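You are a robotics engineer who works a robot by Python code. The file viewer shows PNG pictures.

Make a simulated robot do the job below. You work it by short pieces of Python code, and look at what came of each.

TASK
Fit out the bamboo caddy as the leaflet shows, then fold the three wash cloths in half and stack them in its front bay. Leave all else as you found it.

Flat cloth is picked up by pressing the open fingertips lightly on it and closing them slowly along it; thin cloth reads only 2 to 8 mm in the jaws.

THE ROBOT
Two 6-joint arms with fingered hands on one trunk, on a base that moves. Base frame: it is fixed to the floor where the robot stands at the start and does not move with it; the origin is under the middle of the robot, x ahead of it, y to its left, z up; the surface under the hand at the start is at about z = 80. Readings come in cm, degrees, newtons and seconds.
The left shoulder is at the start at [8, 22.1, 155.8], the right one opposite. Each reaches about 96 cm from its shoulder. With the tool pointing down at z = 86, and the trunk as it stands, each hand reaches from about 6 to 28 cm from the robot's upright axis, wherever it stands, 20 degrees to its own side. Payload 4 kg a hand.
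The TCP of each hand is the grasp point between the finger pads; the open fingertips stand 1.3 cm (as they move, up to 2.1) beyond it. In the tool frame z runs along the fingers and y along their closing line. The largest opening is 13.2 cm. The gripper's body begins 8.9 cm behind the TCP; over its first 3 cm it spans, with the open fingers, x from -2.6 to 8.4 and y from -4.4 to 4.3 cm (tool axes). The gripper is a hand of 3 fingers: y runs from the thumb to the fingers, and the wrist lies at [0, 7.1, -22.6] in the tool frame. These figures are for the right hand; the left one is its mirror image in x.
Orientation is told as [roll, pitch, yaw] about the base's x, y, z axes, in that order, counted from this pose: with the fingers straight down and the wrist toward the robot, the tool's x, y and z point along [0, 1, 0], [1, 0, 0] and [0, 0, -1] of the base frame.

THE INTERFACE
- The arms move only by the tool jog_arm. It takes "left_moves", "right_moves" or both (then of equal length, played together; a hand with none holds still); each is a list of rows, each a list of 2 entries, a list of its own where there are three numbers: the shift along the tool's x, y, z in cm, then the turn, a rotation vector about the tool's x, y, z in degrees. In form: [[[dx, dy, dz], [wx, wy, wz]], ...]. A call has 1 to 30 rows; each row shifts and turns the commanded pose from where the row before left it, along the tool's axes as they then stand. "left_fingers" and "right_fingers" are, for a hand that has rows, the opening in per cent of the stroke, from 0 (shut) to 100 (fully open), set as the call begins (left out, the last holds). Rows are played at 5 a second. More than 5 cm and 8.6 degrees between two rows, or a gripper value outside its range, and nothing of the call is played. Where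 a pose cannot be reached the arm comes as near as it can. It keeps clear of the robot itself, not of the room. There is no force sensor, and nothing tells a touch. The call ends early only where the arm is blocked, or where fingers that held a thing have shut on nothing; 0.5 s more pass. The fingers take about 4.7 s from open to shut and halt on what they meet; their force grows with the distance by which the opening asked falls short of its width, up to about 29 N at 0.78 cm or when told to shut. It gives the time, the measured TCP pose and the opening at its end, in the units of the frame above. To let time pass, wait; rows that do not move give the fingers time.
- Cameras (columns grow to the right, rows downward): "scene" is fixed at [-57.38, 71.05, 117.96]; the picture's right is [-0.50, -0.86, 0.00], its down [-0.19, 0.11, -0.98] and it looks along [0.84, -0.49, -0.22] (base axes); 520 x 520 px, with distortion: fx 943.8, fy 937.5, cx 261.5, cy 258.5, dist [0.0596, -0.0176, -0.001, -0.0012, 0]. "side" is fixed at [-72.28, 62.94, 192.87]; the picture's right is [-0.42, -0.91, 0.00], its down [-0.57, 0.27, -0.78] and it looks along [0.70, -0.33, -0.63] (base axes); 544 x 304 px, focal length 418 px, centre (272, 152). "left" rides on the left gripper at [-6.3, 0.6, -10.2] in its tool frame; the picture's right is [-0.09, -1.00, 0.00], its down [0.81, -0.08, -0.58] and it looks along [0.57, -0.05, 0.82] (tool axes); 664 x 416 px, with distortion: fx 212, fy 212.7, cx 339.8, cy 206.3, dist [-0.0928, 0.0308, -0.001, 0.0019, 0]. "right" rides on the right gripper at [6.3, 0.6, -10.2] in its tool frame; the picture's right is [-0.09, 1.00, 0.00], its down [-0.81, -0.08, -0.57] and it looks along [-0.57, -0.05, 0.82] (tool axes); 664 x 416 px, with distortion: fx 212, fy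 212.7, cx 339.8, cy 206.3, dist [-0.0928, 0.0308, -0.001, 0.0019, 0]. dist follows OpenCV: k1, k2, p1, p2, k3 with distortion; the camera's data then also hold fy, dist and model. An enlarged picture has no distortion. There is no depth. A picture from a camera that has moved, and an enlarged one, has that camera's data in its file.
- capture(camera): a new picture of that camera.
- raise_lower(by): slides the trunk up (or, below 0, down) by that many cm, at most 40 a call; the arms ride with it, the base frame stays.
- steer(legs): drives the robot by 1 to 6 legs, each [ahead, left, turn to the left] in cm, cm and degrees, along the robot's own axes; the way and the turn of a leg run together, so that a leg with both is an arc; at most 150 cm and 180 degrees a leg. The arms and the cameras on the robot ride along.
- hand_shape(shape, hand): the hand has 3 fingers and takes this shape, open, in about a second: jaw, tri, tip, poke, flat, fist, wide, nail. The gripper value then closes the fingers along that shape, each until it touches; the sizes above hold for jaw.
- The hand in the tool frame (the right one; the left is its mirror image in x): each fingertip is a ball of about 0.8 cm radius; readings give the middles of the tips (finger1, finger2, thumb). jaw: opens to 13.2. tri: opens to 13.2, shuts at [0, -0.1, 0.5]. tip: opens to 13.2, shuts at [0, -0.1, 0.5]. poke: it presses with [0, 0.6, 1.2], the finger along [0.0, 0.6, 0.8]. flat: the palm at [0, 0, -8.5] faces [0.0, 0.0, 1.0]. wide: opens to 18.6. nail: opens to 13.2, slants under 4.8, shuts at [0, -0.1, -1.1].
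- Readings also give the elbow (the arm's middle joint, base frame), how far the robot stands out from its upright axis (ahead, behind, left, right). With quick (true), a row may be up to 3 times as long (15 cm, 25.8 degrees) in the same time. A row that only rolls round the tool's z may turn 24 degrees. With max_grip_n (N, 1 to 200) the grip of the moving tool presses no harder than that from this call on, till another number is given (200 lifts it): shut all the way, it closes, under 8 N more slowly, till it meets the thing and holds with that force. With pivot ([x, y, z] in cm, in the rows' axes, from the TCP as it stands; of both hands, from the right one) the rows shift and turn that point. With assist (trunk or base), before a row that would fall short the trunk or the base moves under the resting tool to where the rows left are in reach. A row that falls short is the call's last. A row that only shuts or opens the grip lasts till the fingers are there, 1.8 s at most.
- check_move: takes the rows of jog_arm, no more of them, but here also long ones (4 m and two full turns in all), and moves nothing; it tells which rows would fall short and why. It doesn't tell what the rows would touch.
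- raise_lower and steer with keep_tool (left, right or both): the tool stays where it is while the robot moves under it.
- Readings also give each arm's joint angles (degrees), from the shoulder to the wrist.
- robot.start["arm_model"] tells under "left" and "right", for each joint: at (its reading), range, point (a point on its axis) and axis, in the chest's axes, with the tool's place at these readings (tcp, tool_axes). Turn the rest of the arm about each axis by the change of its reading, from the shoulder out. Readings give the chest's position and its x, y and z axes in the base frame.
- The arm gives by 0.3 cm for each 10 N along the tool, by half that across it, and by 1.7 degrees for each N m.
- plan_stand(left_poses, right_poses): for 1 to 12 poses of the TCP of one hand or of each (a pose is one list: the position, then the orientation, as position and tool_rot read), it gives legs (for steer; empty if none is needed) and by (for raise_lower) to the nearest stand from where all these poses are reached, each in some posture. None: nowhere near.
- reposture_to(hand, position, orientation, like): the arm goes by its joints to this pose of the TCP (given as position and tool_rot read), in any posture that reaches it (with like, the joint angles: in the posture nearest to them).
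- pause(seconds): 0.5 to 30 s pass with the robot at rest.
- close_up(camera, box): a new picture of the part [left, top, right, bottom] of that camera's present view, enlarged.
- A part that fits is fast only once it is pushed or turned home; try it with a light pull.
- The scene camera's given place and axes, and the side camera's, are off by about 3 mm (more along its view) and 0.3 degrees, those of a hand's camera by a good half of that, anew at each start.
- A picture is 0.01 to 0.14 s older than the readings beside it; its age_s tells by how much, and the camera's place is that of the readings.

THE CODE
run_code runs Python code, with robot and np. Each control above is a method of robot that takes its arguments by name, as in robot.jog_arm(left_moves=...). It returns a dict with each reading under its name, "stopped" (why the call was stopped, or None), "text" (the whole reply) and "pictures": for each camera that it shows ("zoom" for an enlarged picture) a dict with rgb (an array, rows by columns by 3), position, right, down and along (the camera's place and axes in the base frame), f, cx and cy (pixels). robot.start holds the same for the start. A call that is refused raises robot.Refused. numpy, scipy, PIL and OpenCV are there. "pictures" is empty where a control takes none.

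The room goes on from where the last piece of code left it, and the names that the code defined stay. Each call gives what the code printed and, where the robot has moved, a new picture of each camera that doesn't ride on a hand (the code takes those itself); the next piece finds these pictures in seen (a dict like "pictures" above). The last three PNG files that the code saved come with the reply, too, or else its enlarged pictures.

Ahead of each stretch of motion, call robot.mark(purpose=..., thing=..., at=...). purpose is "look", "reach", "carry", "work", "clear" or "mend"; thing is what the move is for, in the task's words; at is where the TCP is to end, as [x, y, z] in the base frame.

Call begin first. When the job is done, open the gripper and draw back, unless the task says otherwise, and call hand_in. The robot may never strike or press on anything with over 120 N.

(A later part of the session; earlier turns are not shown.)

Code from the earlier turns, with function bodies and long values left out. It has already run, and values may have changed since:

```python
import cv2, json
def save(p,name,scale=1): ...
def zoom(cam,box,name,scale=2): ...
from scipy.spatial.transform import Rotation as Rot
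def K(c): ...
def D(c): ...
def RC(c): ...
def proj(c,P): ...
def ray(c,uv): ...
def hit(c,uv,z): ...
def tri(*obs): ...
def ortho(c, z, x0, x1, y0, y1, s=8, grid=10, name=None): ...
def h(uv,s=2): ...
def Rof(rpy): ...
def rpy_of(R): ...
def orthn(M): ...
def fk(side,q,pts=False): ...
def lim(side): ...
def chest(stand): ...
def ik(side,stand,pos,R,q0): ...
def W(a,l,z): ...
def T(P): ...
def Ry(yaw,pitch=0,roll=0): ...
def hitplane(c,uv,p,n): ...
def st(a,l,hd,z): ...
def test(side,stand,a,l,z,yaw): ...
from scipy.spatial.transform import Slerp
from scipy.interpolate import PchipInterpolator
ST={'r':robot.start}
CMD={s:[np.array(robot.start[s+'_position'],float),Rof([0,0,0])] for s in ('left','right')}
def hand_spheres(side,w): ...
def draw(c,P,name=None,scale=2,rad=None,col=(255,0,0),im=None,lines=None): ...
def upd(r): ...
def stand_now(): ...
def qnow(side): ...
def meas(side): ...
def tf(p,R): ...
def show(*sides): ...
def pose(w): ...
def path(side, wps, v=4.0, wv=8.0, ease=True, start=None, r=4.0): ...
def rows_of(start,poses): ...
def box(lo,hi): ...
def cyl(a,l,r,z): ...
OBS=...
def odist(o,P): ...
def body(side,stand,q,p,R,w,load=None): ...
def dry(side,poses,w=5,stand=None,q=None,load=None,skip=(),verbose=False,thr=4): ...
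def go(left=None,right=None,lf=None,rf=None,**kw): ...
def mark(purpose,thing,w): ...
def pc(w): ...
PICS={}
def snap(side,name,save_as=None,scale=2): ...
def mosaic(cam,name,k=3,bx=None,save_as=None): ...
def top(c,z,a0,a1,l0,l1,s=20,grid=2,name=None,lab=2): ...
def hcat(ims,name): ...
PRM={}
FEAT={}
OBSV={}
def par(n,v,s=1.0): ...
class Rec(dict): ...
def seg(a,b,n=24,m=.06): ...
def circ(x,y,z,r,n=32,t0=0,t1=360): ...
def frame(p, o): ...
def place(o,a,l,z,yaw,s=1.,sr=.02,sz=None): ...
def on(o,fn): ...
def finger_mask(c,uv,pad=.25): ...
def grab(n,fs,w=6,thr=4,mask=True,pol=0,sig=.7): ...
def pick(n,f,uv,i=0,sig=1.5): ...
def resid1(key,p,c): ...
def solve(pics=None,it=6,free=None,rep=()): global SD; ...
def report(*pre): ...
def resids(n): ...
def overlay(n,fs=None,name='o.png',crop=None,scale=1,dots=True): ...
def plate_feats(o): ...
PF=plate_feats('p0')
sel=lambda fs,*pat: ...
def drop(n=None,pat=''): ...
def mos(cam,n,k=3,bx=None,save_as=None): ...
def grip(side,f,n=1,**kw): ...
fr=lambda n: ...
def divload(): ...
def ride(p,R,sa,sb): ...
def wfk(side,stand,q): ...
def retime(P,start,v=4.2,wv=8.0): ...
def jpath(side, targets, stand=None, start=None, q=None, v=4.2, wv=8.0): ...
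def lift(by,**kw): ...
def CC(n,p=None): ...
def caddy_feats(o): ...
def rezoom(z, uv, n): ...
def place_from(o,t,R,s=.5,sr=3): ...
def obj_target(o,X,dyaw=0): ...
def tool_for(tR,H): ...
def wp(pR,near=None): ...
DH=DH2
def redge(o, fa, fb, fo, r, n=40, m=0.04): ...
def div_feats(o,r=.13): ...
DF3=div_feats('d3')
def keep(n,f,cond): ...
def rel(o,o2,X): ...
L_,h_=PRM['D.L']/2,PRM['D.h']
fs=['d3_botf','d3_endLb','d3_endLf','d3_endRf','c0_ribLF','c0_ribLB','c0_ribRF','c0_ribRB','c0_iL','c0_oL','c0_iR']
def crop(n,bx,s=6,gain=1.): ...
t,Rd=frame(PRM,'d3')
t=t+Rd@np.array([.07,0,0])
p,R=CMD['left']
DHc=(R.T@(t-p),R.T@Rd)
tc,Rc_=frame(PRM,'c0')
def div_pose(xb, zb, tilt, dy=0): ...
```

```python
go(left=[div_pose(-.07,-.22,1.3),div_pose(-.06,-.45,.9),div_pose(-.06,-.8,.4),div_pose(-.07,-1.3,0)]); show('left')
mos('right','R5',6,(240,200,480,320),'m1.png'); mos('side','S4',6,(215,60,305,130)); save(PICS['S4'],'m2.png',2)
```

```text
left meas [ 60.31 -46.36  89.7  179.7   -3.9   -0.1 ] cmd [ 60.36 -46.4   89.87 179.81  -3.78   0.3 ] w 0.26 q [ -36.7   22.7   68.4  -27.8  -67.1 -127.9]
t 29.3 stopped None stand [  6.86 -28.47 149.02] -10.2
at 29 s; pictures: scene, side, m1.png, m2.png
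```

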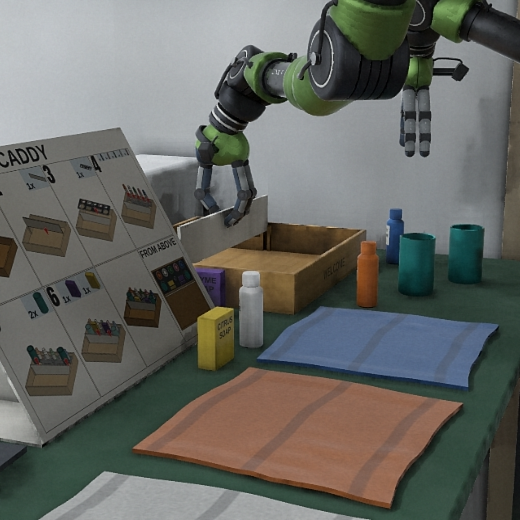

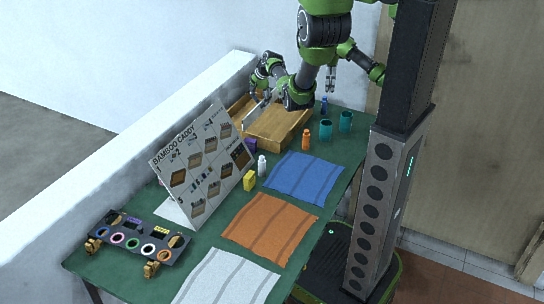

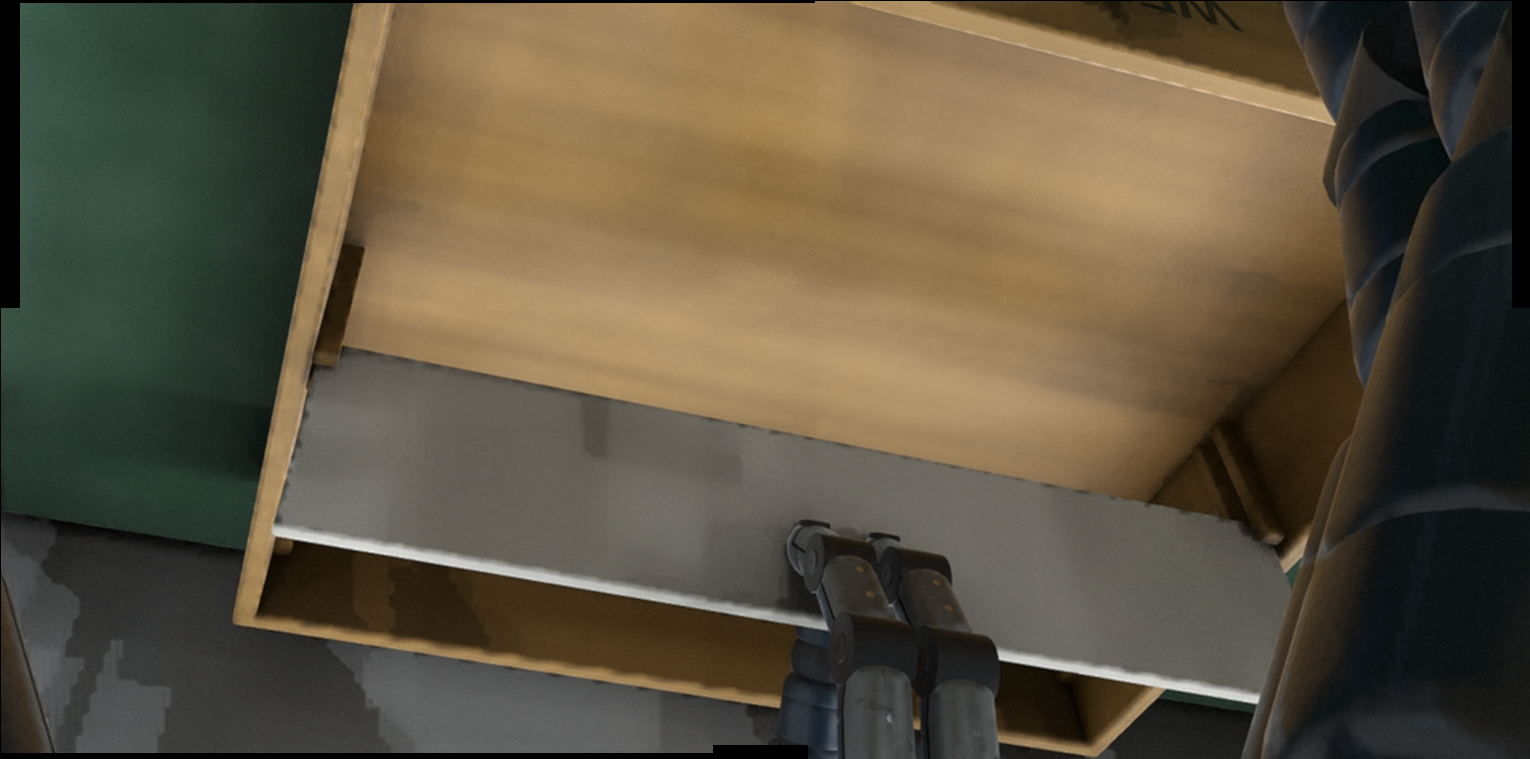

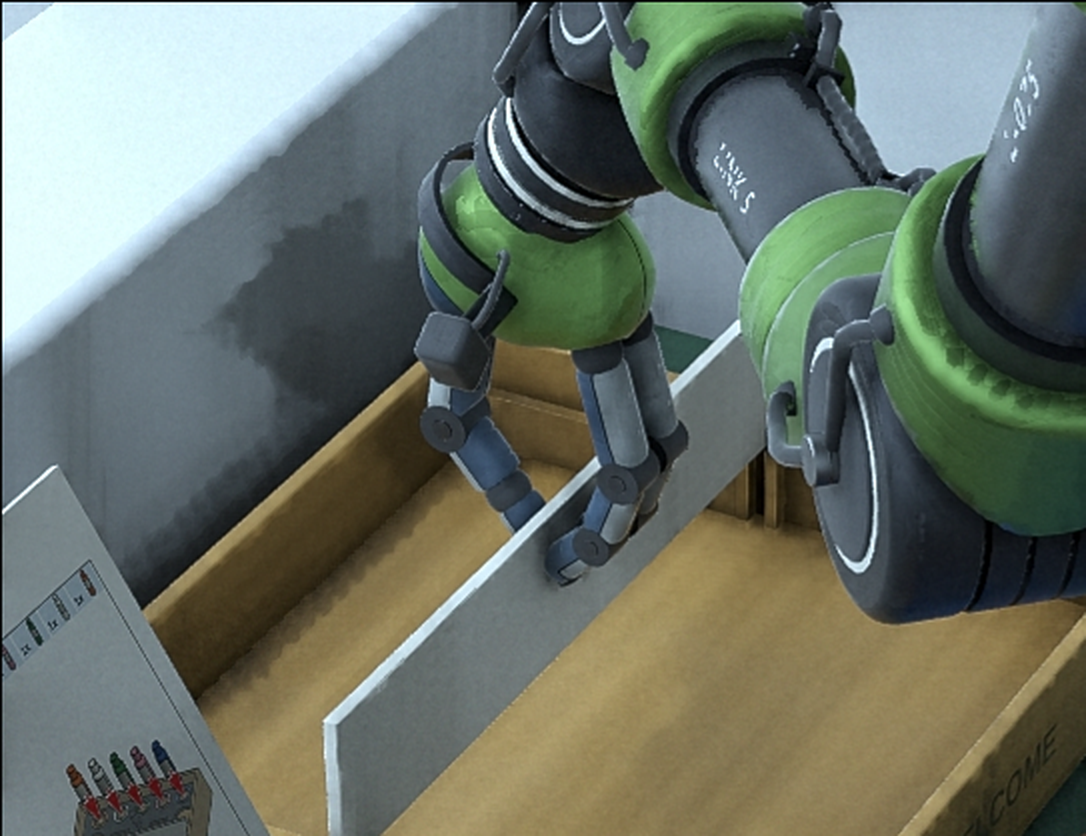

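```python
go(left=[div_pose(-.07,z,.1) for z in (-1.8,-2.6,-3.4,-4.2,-4.8,-5.15,-5.4)]); show('left')
mos('right','R6',6,(240,200,480,320),'m1.png'); mos('scene','C5',6,(170,150,380,320))
place_from('d4',*obj_target('c0',(0,PRM['C.sy'],-PRM['C.h']+PRM['C.fl']+PRM['D.h']))); DF4=div_feats('d4')
overlay('C5',DF4+['c0_oF','c0_bF','c0_fR'],'o2.png')
```

```text
left meas [ 60.36 -46.4   85.88 179.7   -3.7    0.  ] cmd [ 60.36 -46.41  85.77 179.81  -3.78   0.2 ] w 0.26 q [ -36.7   24.1   59.7  -29.6  -60.6 -124. ]
t 31.1 stopped None stand [  6.75 -28.4  149.03] -10.19
at 31 s; pictures: scene, side, m1.png, o2.png
```

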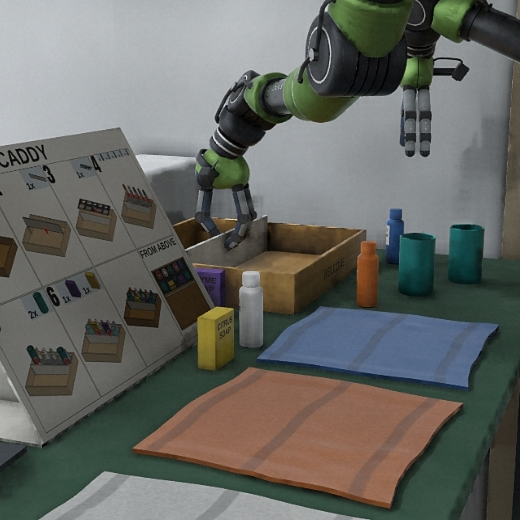

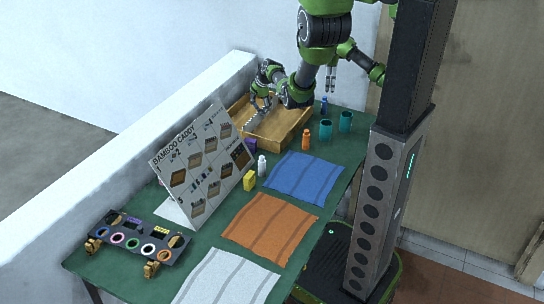

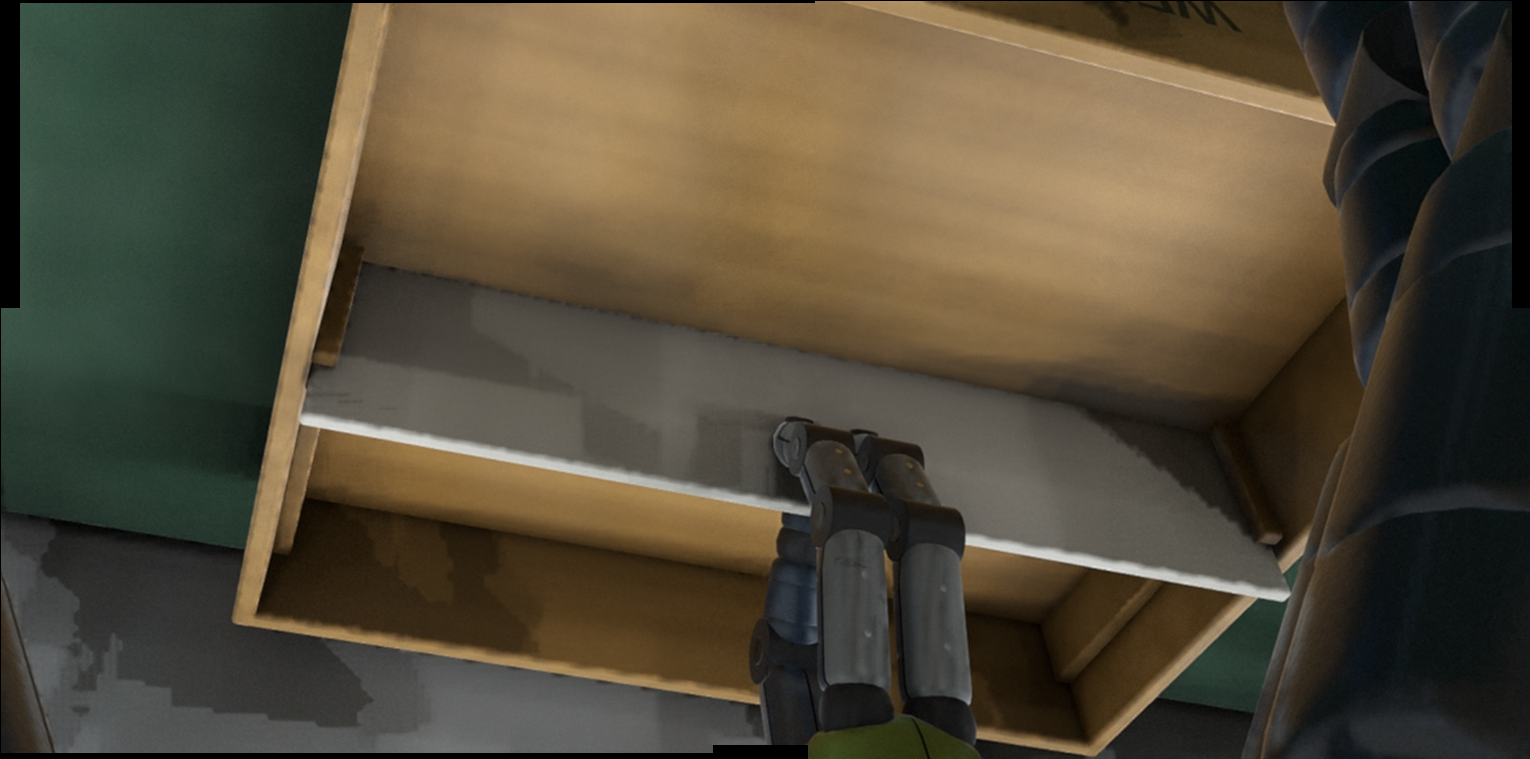

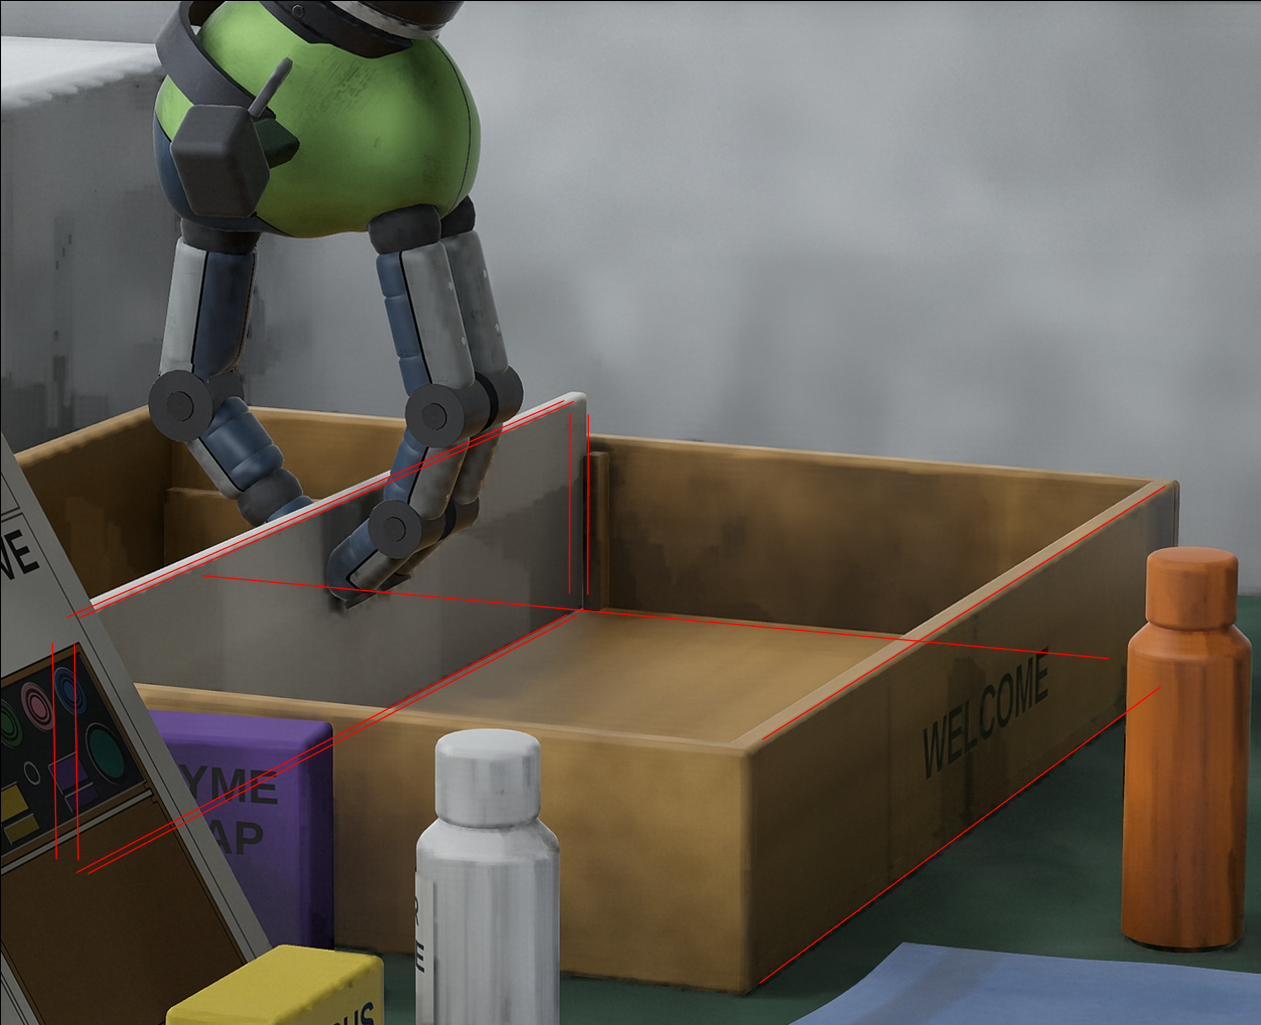

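```python
mark('work','divider',(60.36,-46.4,85.8))
go(left=[div_pose(-.07,z,.1) for z in (-5.8,-6.2,-6.4)]); show('left'); print(ST['r']['left_fingertips'])
mos('scene','C6',6,(170,150,380,320))
hcat([crop('C5',(500,370,640,630),4,1.5),crop('C6',(500,370,640,630),4,1.5)],'o1.png')
```

```text
left meas [ 60.45 -46.44  85.71 179.7   -3.5    0.2 ] cmd [ 60.36 -46.41  84.77 179.81  -3.78   0.2 ] w 0.51 q [ -36.6   24.5   58.6  -29.8  -59.7 -123.5]
t 32.3 stopped None stand [  6.54 -28.27 149.04] -10.18
[[-1.17, 0.89, 0.34], [1.19, 0.93, 0.41], [-0.02, -0.74, 0.17]]
at 32 s; pictures: scene, side, o1.png
```

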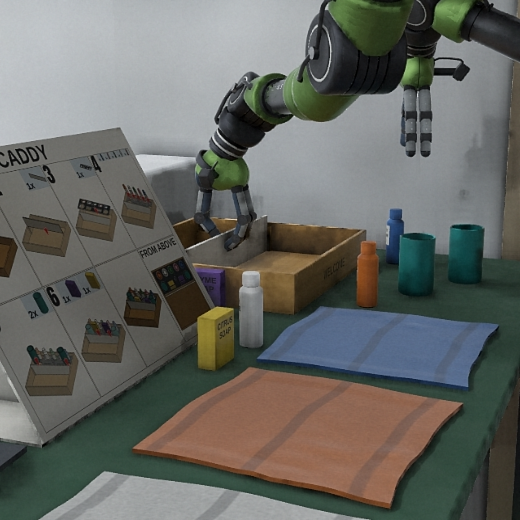

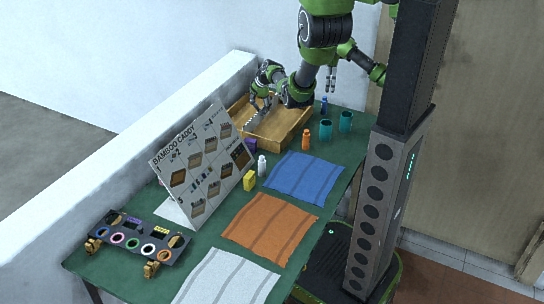

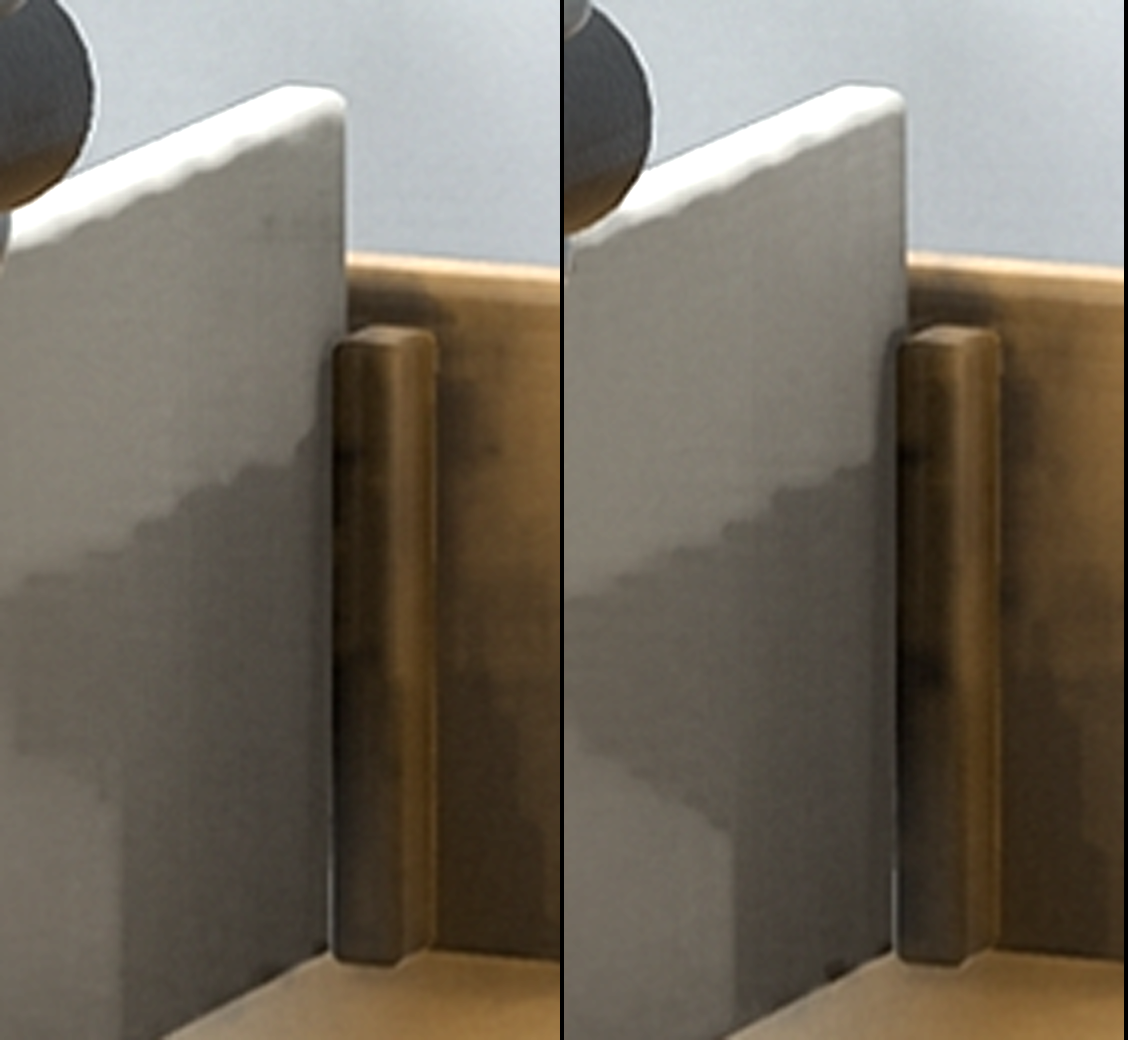

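```python
def dense(side,items,stand=None,start=None,q=None):
    # items: ('L',wp) straight piece or ('J',[wp|('q',q)...], qguess list) joint piece; returns dense poses
    stand=stand or stand_now(); cur=start or tuple(CMD[side]); q=ik(side,stand,*cur,qnow(side) if q is None else q)[0]; P=[]
    for it in items:
        if it[0]=='L':
            tg=pose(it[1]) if not isinstance(it[1][0],np.ndarray) else it[1]
            sl=Slerp([0,1],Rot.from_matrix([cur[1],tg[1]])); n=max(3,int(np.linalg.norm(tg[0]-cur[0])*2))
            P+=[(cur[0]+(tg[0]-cur[0])*t,sl(t).as_matrix()) for t in np.linspace(0,1,n+1)[1:]]; cur=tg; q=ik(side,stand,*cur,q)[0]
        else:
            Q=[q]
            for w,g in it[1]:
                if w is None: Q.append(np.array(g,float))
                else:
                    qq,e=ik(side,stand,*pose(w),np.array(g,float) if g is not None else Q[-1]); Q.append(qq)
                    if e>.05: print('target short',w,e,qq)
            Q=np.array(Q); s=np.r_[0,np.cumsum(np.linalg.norm(np.diff(Q,axis=0)*[1,1,1,.4,.4,.4],axis=1))]
            f=PchipInterpolator(s,Q) if len(Q)>2 else (lambda x: Q[0]+(Q[1]-Q[0])*x/s[-1])
            cur=pose(it[1][-1][0]); q=Q[-1]; P+=[wfk(side,stand,f(x)) for x in np.linspace(0,s[-1],150)[1:-1]]+[cur]
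    return P
OBS['divider']=box((59.9,-63.2,80),(60.5,-29.5,87.4)); OBS['divfeet']=box((50,40,80),(77,46,84.7))
for k,o in (('cadF',((41.85,-64,80),(42.65,-28.7,86.1))),('cadB',((73.75,-64,80),(74.55,-28.7,86.1))),('cadL',((41.85,-29.5,80),(74.55,-28.7,86.1))),('cadR',((41.85,-64,80),(74.55,-63.2,86.1)))): OBS[k]=box(*o)
KN=T(FEAT['p0_kc'](PRM,None)[0]); print(KN)
print(test('left',stand_now(),KN[0],KN[1],84.4,185),test('left',stand_now(),66.25,-46.35,86.5,90))
st0=div_pose(-.07,-5.2,.1)
P=dense('left',[('L',(60.36,-46.4,94,-180,-3.8,0)),('J',[(None,(-22,22,95,-15,-100,-70)),(None,(10,30,92,5,-100,10)),((56,27,112,165),(38,15,110,30,-95,140)),((62,34,97,183),None)])],start=st0)
pl=retime(P,st0,4.5,8.3)
dry('left',pl,w=4,verbose=True,thr=8)
```

```text
[63.68 32.53 84.8 ]
(array([ 56.,  32.,  43.,  34., -48., 121.]), np.float64(0.0), array([ 34.,   9., 119.])) (array([-23.,  35.,  41.,  39., -59., 107.]), np.float64(0.0), array([ 39., -22., 121.]))
0 [ 60.36 -46.41  87.53 179.85  -3.79   0.16] [ -36.   24.   62.  -29.  -63. -126.] 0.0
1 [ 60.36 -46.4   90.65 179.92  -3.79   0.08] [ -36.   24.   68.  -27.  -68. -128.] 0.0
2 [  60.33  -46.39   94.33 -178.27   -4.16    0.91] [ -36.   23.   75.  -26.  -74. -130.] 0.0
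3 [  60.3   -46.35   95.72 -171.32   -5.81    4.42] [ -35.   23.   78.  -25.  -78. -124.] 0.0
4 [  60.44  -46.25   97.2  -164.43   -7.79    7.71] [ -34.   23.   81.  -24.  -81. -118.] 0.0
5 [  60.73  -46.09   98.72 -157.6   -10.07   10.76] [ -33.   22.   83.  -23.  -85. -112.] 0.0
6 [  61.19  -45.83  100.24 -150.82  -12.61   13.55] [ -32.   22.   86.  -22.  -88. -106.] 0.0
7 [  61.82  -45.47  101.72 -144.09  -15.35   16.08] [ -30.   22.   89.  -21.  -92. -100.] 0.0
8 [  62.64  -45.    103.12 -137.37  -18.28   18.35] [-29.  22.  91. -20. -94. -94.] 0.0
9 [  63.65  -44.41  104.39 -130.66  -21.34   20.36] [-27.  22.  93. -19. -97. -88.] 0.0
10 [  64.89  -43.68  105.47 -123.94  -24.51   22.14] [-25.  22.  94. -17. -99. -82.] 0.0
11 [  66.35  -42.82  106.31 -117.21  -27.76   23.69] [ -24.   22.   95.  -16. -100.  -75.] 0.0
12 [  68.06  -41.83  106.87 -110.45  -31.11   25.04] [ -22.   22.   95.  -15. -100.  -69.] 0.0
13 [  70.    -40.63  107.47 -103.62  -34.53   26.12] [ -20.   22.   95.  -13. -100.  -62.] 0.0
14 [ 72.09 -39.17 108.26 -96.62 -38.03  26.83] [ -17.   23.   95.  -12. -100.  -56.] 0.0
15 [ 74.27 -37.46 109.18 -89.36 -41.56  27.08] [ -15.   23.   95.  -10. -100.  -50.] 0.0
16 [ 76.46 -35.46 110.19 -81.73 -45.09  26.78] [ -13.   24.   94.   -9. -100.  -43.] 0.0
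17 [ 78.6  -33.19 111.25 -73.58 -48.56  25.79] [ -10.   25.   94.   -7. -100.  -37.] 0.0
18 [ 80.63 -30.66 112.32 -64.74 -51.89  23.94] [  -8.   26.   94.   -6. -100.  -31.] 0.0
19 [ 82.51 -27.89 113.36 -55.   -54.99  21.05] [  -5.   27.   93.   -4. -100.  -25.] 0.0
20 [ 84.16 -24.9  114.33 -44.16 -57.72  16.95] [  -3.   28.   93.   -3. -100.  -19.] 0.0
21 [ 85.56 -21.73 115.19 -32.11 -59.91  11.52] [   0.   28.   93.   -1. -100.  -13.] 0.0
22 [ 86.68 -18.42 115.9  -18.9  -61.37   4.86] [   3.   29.   92.    0. -100.   -7.] 0.0
23 [ 87.46 -15.02 116.42  -4.91 -61.93  -2.63] [   5.   30.   92.    2. -100.   -1.] 0.0
24 [ 87.89 -11.6  116.69   9.16 -61.48 -10.23] [   8.   30.   92.    4. -100.    5.] 0.0
25 [ 87.94  -8.21 116.68  22.55 -60.03 -17.14] [  10.   30.   92.    5. -100.   11.] 0.0
26 [ 87.67  -4.88 116.53  34.8  -57.8  -22.87] [  13.   30.   92.    7. -100.   17.] 0.0
27 [ 87.1   -1.6  116.32  45.84 -55.   -27.33] [  15.   30.   92.    8. -100.   23.] 0.0
28 [ 86.29   1.59 116.06  55.77 -51.77 -30.59] [  18.   30.   93.   10. -100.   29.] 0.0
29 [ 85.23   4.66 115.75  64.73 -48.24 -32.77] [  20.   29.   93.   12. -100.   36.] 0.0
30 [ 83.95   7.58 115.41  72.93 -44.5  -34.05] [  23.   29.   94.   13. -101.   42.] 0.0
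31 [ 82.47  10.33 115.03  80.51 -40.63 -34.56] [  26.   29.   94.   15. -101.   48.] 0.0
32 [ 80.81  12.9  114.63  87.64 -36.7  -34.41] [  28.   29.   95.   16. -101.   54.] 0.0
33 [ 79.01  15.27 114.22  94.43 -32.75 -33.7 ] [  31.   28.   95.   18. -101.   61.] 0.0
34 [ 77.07  17.42 113.8  100.97 -28.83 -32.5 ] [  33.   28.   96.   20. -102.   67.] 0.0
35 [ 75.04  19.34 113.39 107.34 -24.98 -30.86] [  36.   28.   96.   21. -102.   73.] 0.0
36 [ 72.93  21.04 113.01 113.62 -21.25 -28.82] [  39.   27.   97.   23. -102.   80.] 0.0
37 [ 70.77  22.5  112.65 119.85 -17.67 -26.39] [  41.   27.   98.   25. -103.   86.] 0.0
38 [ 68.58  23.74 112.34 126.08 -14.27 -23.6 ] [  44.   27.   99.   27. -103.   92.] 0.0
39 [ 66.39  24.76 112.08 132.34 -11.11 -20.47] [  47.   26.   99.   28. -103.   99.] 0.0
40 [ 64.22  25.57 111.89 138.65  -8.21 -17.01] [  49.   26.  100.   30. -104.  105.] 0.0
41 [ 62.1   26.18 111.77 145.04  -5.61 -13.24] [  52.   25.  101.   32. -104.  112.] 0.0
42 [ 60.02  26.61 111.75 151.51  -3.37  -9.17] [  55.   25.  102.   33. -104.  119.] 0.0
43 [ 58.02  26.88 111.81 158.06  -1.5   -4.82] [  57.   25.  103.   35. -105.  125.] 0.0
44 [ 56.1   27.   111.99 164.66  -0.06  -0.24] [  60.   24.  104.   37. -105.  132.] 0.0
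45 [ 58.14  28.87 108.87 169.54   1.2    1.02] [ 60.  25.  96.  36. -97. 132.] 0.0
46 [ 59.94  30.74 105.25 174.29   1.62   1.54] [ 60.  26.  88.  34. -89. 132.] 0.0
47 [ 61.22  32.45 101.34 178.81   1.23   1.32] [ 60.  27.  80.  32. -80. 132.] 0.0
48 [  61.81   33.52   98.47 -178.31    0.5     0.58] [ 59.  28.  74.  30. -74. 132.] 0.0
49 [  62.   34.   97. -177.    0.    0.] [ 59.  28.  71.  29. -71. 132.] 0.0
left n 50 ikerr 0.00 margin (9.9, 4, 44) maxdq 8 qend [ 59.  28.  71.  29. -71. 132.] {'table': (6.0, 0, 23), 'leaflet': (4.1, 41, 23), 'divider': (1.6, 0, 22)}
at 32 s; pictures: none, as the robot has not moved
```

```python
P=dense('left',[('L',(60.36,-46.4,93,-180,-3.8,0)),('J',[(None,(-20,14,108,-15,-106,-70)),(None,(12,16,112,5,-112,10)),((57,29,111,165),(58,24,104,36,-104,130)),((60.5,33,97,183),None)])],start=st0)
pl=retime(P,st0,4.5,8.4)
dry('left',pl,w=4,thr=8)
for i in range(0,len(pl),4): print(i,tf(*pl[i]))
print(robot.check_move(left_moves=rows_of(CMD['left'],pl[1::2]+[pl[-1]]))['text'])
```

```text
left n 49 ikerr 0.00 margin (3.0, 4, 24) maxdq 9 qend [ 59.  25.  76.  29. -73. 132.] {'table': (6.0, 0, 23), 'leaflet': (4.3, 39, 23), 'divider': (1.6, 0, 22)}
0 [ 60.36 -46.41  87.52 179.85  -3.79   0.15]
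4 [  59.23  -44.65   97.18 -162.47   -8.08    7.75]
8 [  59.66  -41.29  103.14 -135.09  -18.61   18.01]
12 [  63.54  -37.13  107.35 -107.39  -31.27   23.76]
16 [ 69.61 -30.33 110.17 -76.29 -43.87  22.94]
20 [ 74.39 -20.28 112.39 -37.13 -53.43  11.91]
24 [ 76.32  -8.59 113.68  10.27 -55.43  -8.33]
28 [ 75.21   2.94 114.07  53.93 -48.2  -24.77]
32 [ 71.47  13.16 113.88  87.6  -35.31 -29.87]
36 [ 66.02  20.99 113.33 115.36 -20.89 -25.97]
40 [ 60.33  26.19 112.79 141.36  -7.9  -15.31]
44 [ 57.58  29.36 109.56 167.23   0.35   1.13]
48 [  60.5   33.    97.  -177.     0.     0. ]
every row is in reach
left fingertips at the last pose, as now bent (base frame): [[26.5, 63.3, 96.6], [28.0, 61.5, 96.6], [28.5, 63.5, 96.8]]
at 32 s; pictures: scene, side
```

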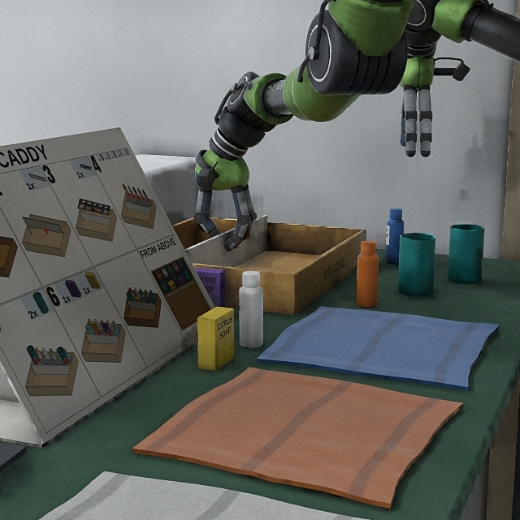

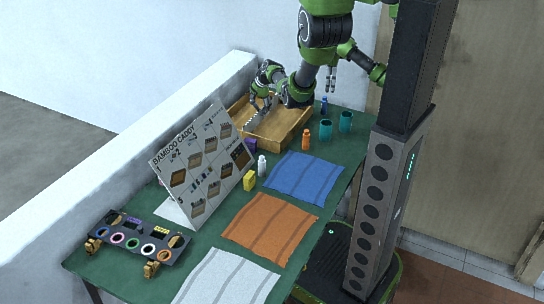

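```python
def retime(P,start,v=4.2,wv=8.0):
    P=[start]+P
    d=[max(np.linalg.norm(b[0]-a[0])/v,np.degrees(Rot.from_matrix(a[1].T@b[1]).magnitude())/wv,1e-6) for a,b in zip(P[:-1],P[1:])]
    s=np.r_[0,np.cumsum(d)]; n=int(np.ceil(s[-1]+2))
    if n>30: n+=1
    wt=np.ones(n)
    if n>=4: wt[[0,-1]]=.35; wt[[1,-2]]=.7
    if n>32: wt[[29,30]]=.55
    ss=np.minimum(np.cumsum(wt)/wt.sum()*s[-1],s[-1]); sl=Slerp(s,Rot.from_matrix([x[1] for x in P])); X=np.array([x[0] for x in P])
    return [(np.array([np.interp(x,s,X[:,k]) for k in range(3)]),sl(x).as_matrix()) for x in ss]
mark('clear','divider',(60.36,-46.4,93))
go(left=[st0]); go(left=[st0,st0,st0],lf=pc(4.0)); show('left')
pl=retime(P,st0,4.5,8.3); print(len(pl),np.abs([np.linalg.norm(r[1]) for r in rows_of(st0,pl)]).max())
mark('reach','insert plate',(63.68,32.53,84.4))
go(left=pl); show()
mos('left','L8',3,(60,0,620,330),'m1.png'); mos('right','R7',5,(230,130,470,330),'m2.png');
```

```text
left meas [ 60.26 -46.36  85.84 179.7   -3.8   -0.1 ] cmd [ 60.36 -46.41  85.97 179.81  -3.78   0.2 ] w 4.03 q [ -36.8   23.8   60.2  -29.5  -60.8 -124.1]
t 34.9 stopped None stand [  6.84 -28.45 149.02] -10.2
50 8.23202189015554
left meas [  60.48   33.05   96.96 -176.9     0.     -0.3 ] cmd [  60.5   33.    97.  -177.     0.     0. ] w 4.03 q [ 59.9  24.3  77.5  29.  -73.8 132. ]
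right meas [ 33.76 -60.36 101.61 111.7    0.1   -0.1 ] cmd [ 33.78 -60.29 101.68 111.7    0.1   -0.1 ] w 13.18 q [  -3.4  -25.6  139.9  -34.4  -91.9 -126.6]
t 46.9 stopped None stand [  6.84 -28.17 149.02] -10.2
at 47 s; pictures: scene, side, m1.png, m2.png
```

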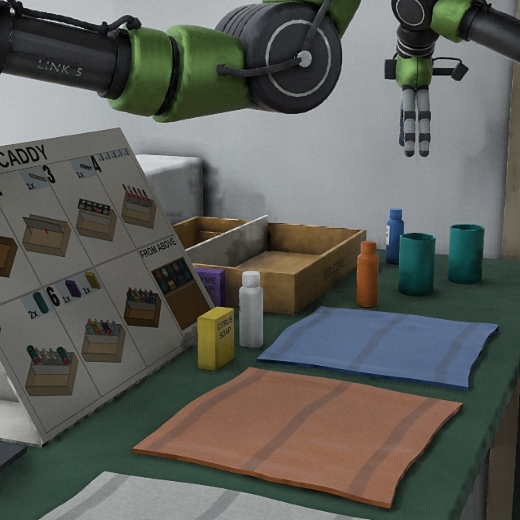

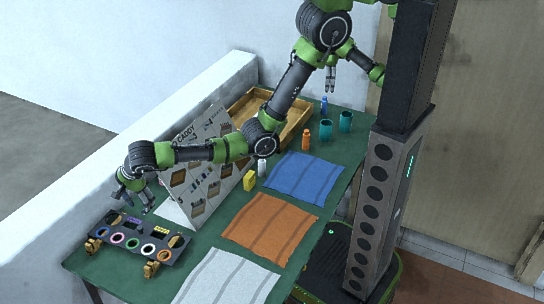

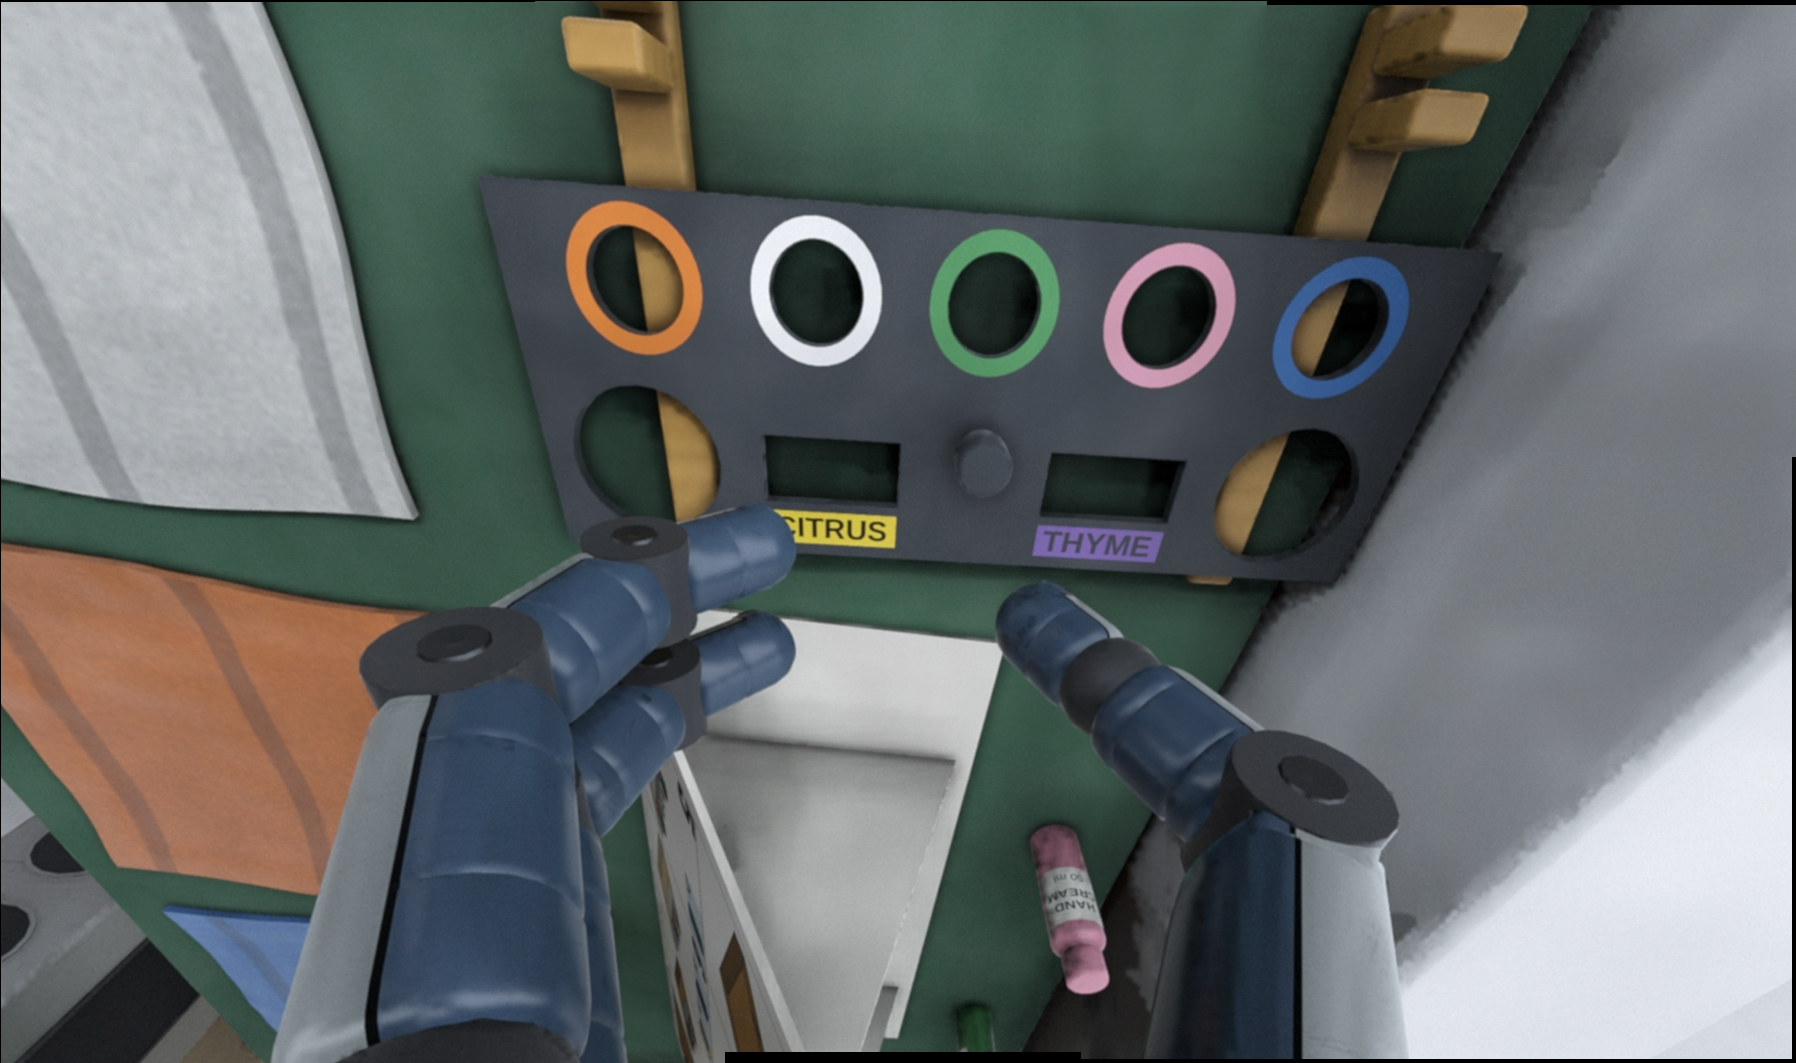

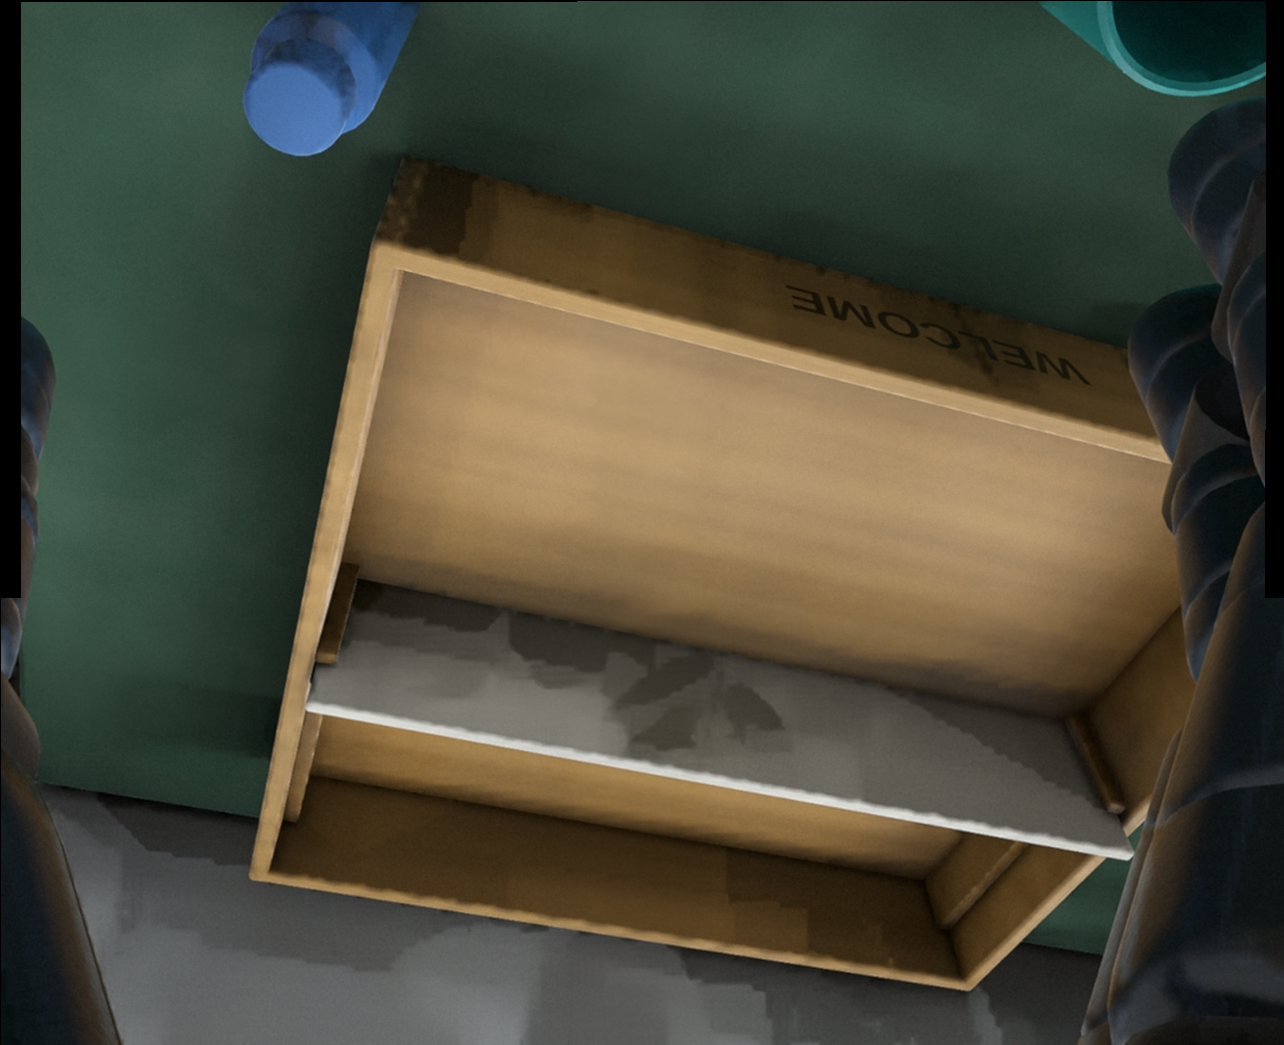

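```python
for w in (6,3):
    grab('L8',sel(PF,'_ro_','_ri_','_labR'),w=w); grab('L8',['p0_eB','p0_eF','p0_eL','p0_eR','p0_cupR','p0_cupL'],w=w*.7,thr=1.2,sig=1); solve(it=3)
report('p0','P','left','L8'); resids('L8')
KN=T(FEAT['p0_kc'](PRM,None)[0]); print(KN)
psi=90+PRM['p0.yaw']; Rg=Ry(psi,-3); pg=W(KN[0],KN[1],KN[2]-.9)-Rg@np.array([0,.2,.42]); G=wp((pg,Rg),185); print(G)
pl=path('left',[G+[0,0,5,0,0,0],G],v=3,r=3)
dry('left',pl,w=4,thr=6)
go(left=pl); show('left')
mos('left','L9',3,(60,0,620,330)); overlay('L9',PF,'o1.png')
```

```text
p0 a=63.54(0.04) l=33.75(0.04) z=81.99(0.13) yaw=95.14(0.08) rx=-0.00(0.02) ry=-0.01(0.02)
P L=33.66(0.06) W=12.46(0.02) ry=3.59(0.01) sp=6.19(0.01) ro=2.26(0.00) ri=1.61(0.00) cx=12.95(0.03) cy=-2.61(0.02) cr=2.84(0.01) sx=5.70(0.01) sy=-2.61(0.01) sw=5.43(0.02) sd=2.65(0.01) ly=-5.00(0.01) lw=5.42(0.01) ld=1.43(0.01) ky=-1.16(0.02) kr=1.00(0.01) kh=2.84(0.02)
left 0=0.11(0.04) 1=-0.01(0.08) 2=-0.09(0.10) 3=0.05(0.06) 4=-0.15(0.07) 5=0.17(0.07)
L8 0=0.03(0.05) 1=0.02(0.05) 2=-0.00(0.04) 3=0.05(0.08) 4=-0.01(0.06) 5=0.03(0.06)
L8 p0_ro_orange:32,-0.0/0.1 p0_ri_orange:32,-0.2/0.2 p0_ro_white:32,-0.2/0.2 p0_ri_white:32,-0.0/0.1 p0_ro_green:32,0.0/0.1 p0_ri_green:32,-0.1/0.1 p0_ro_pink:32,-0.1/0.1 p0_ri_pink:32,0.0/0.1 p0_ro_blue:32,-0.0/0.2 p0_ri_blue:32,-0.2/0.2 p0_labRh0:10,-0.0/0.0 p0_labRv0:6,0.0/0.0 p0_labRh1:10,-0.2/0.2 p0_labRv1:6,0.1/0.1 p0_eB:48,0.2/0.2 p0_eF:34,0.4/0.4 p0_eL:24,0.1/0.1 p0_eR:21,-0.0/0.2 p0_cupR:31,-0.1/0.3 p0_cupL:24,0.0/0.4
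[63.65 32.59 84.82]
[ 63.87  32.61  84.33 185.14  -3.     0.  ]
left n 7 ikerr 0.00 margin (37.6, 2, 6) maxdq 8 qend [ 56.  34.  40.  31. -49. 124.] {'table': (2.9, 6, 23), 'leaflet': (5.6, 6, 27), 'divfeet': (5.6, 5, 22)}
left meas [  63.81   32.64   84.29 -175.1    -3.1     0.  ] cmd [  63.87   32.61   84.33 -174.86   -3.      0.  ] w 4.03 q [ 56.1  33.4  41.7  31.  -49.8 124.1]
t 49.1 stopped None stand [  6.86 -28.16 149.02] -10.2
at 49 s; pictures: scene, side, o1.png
```

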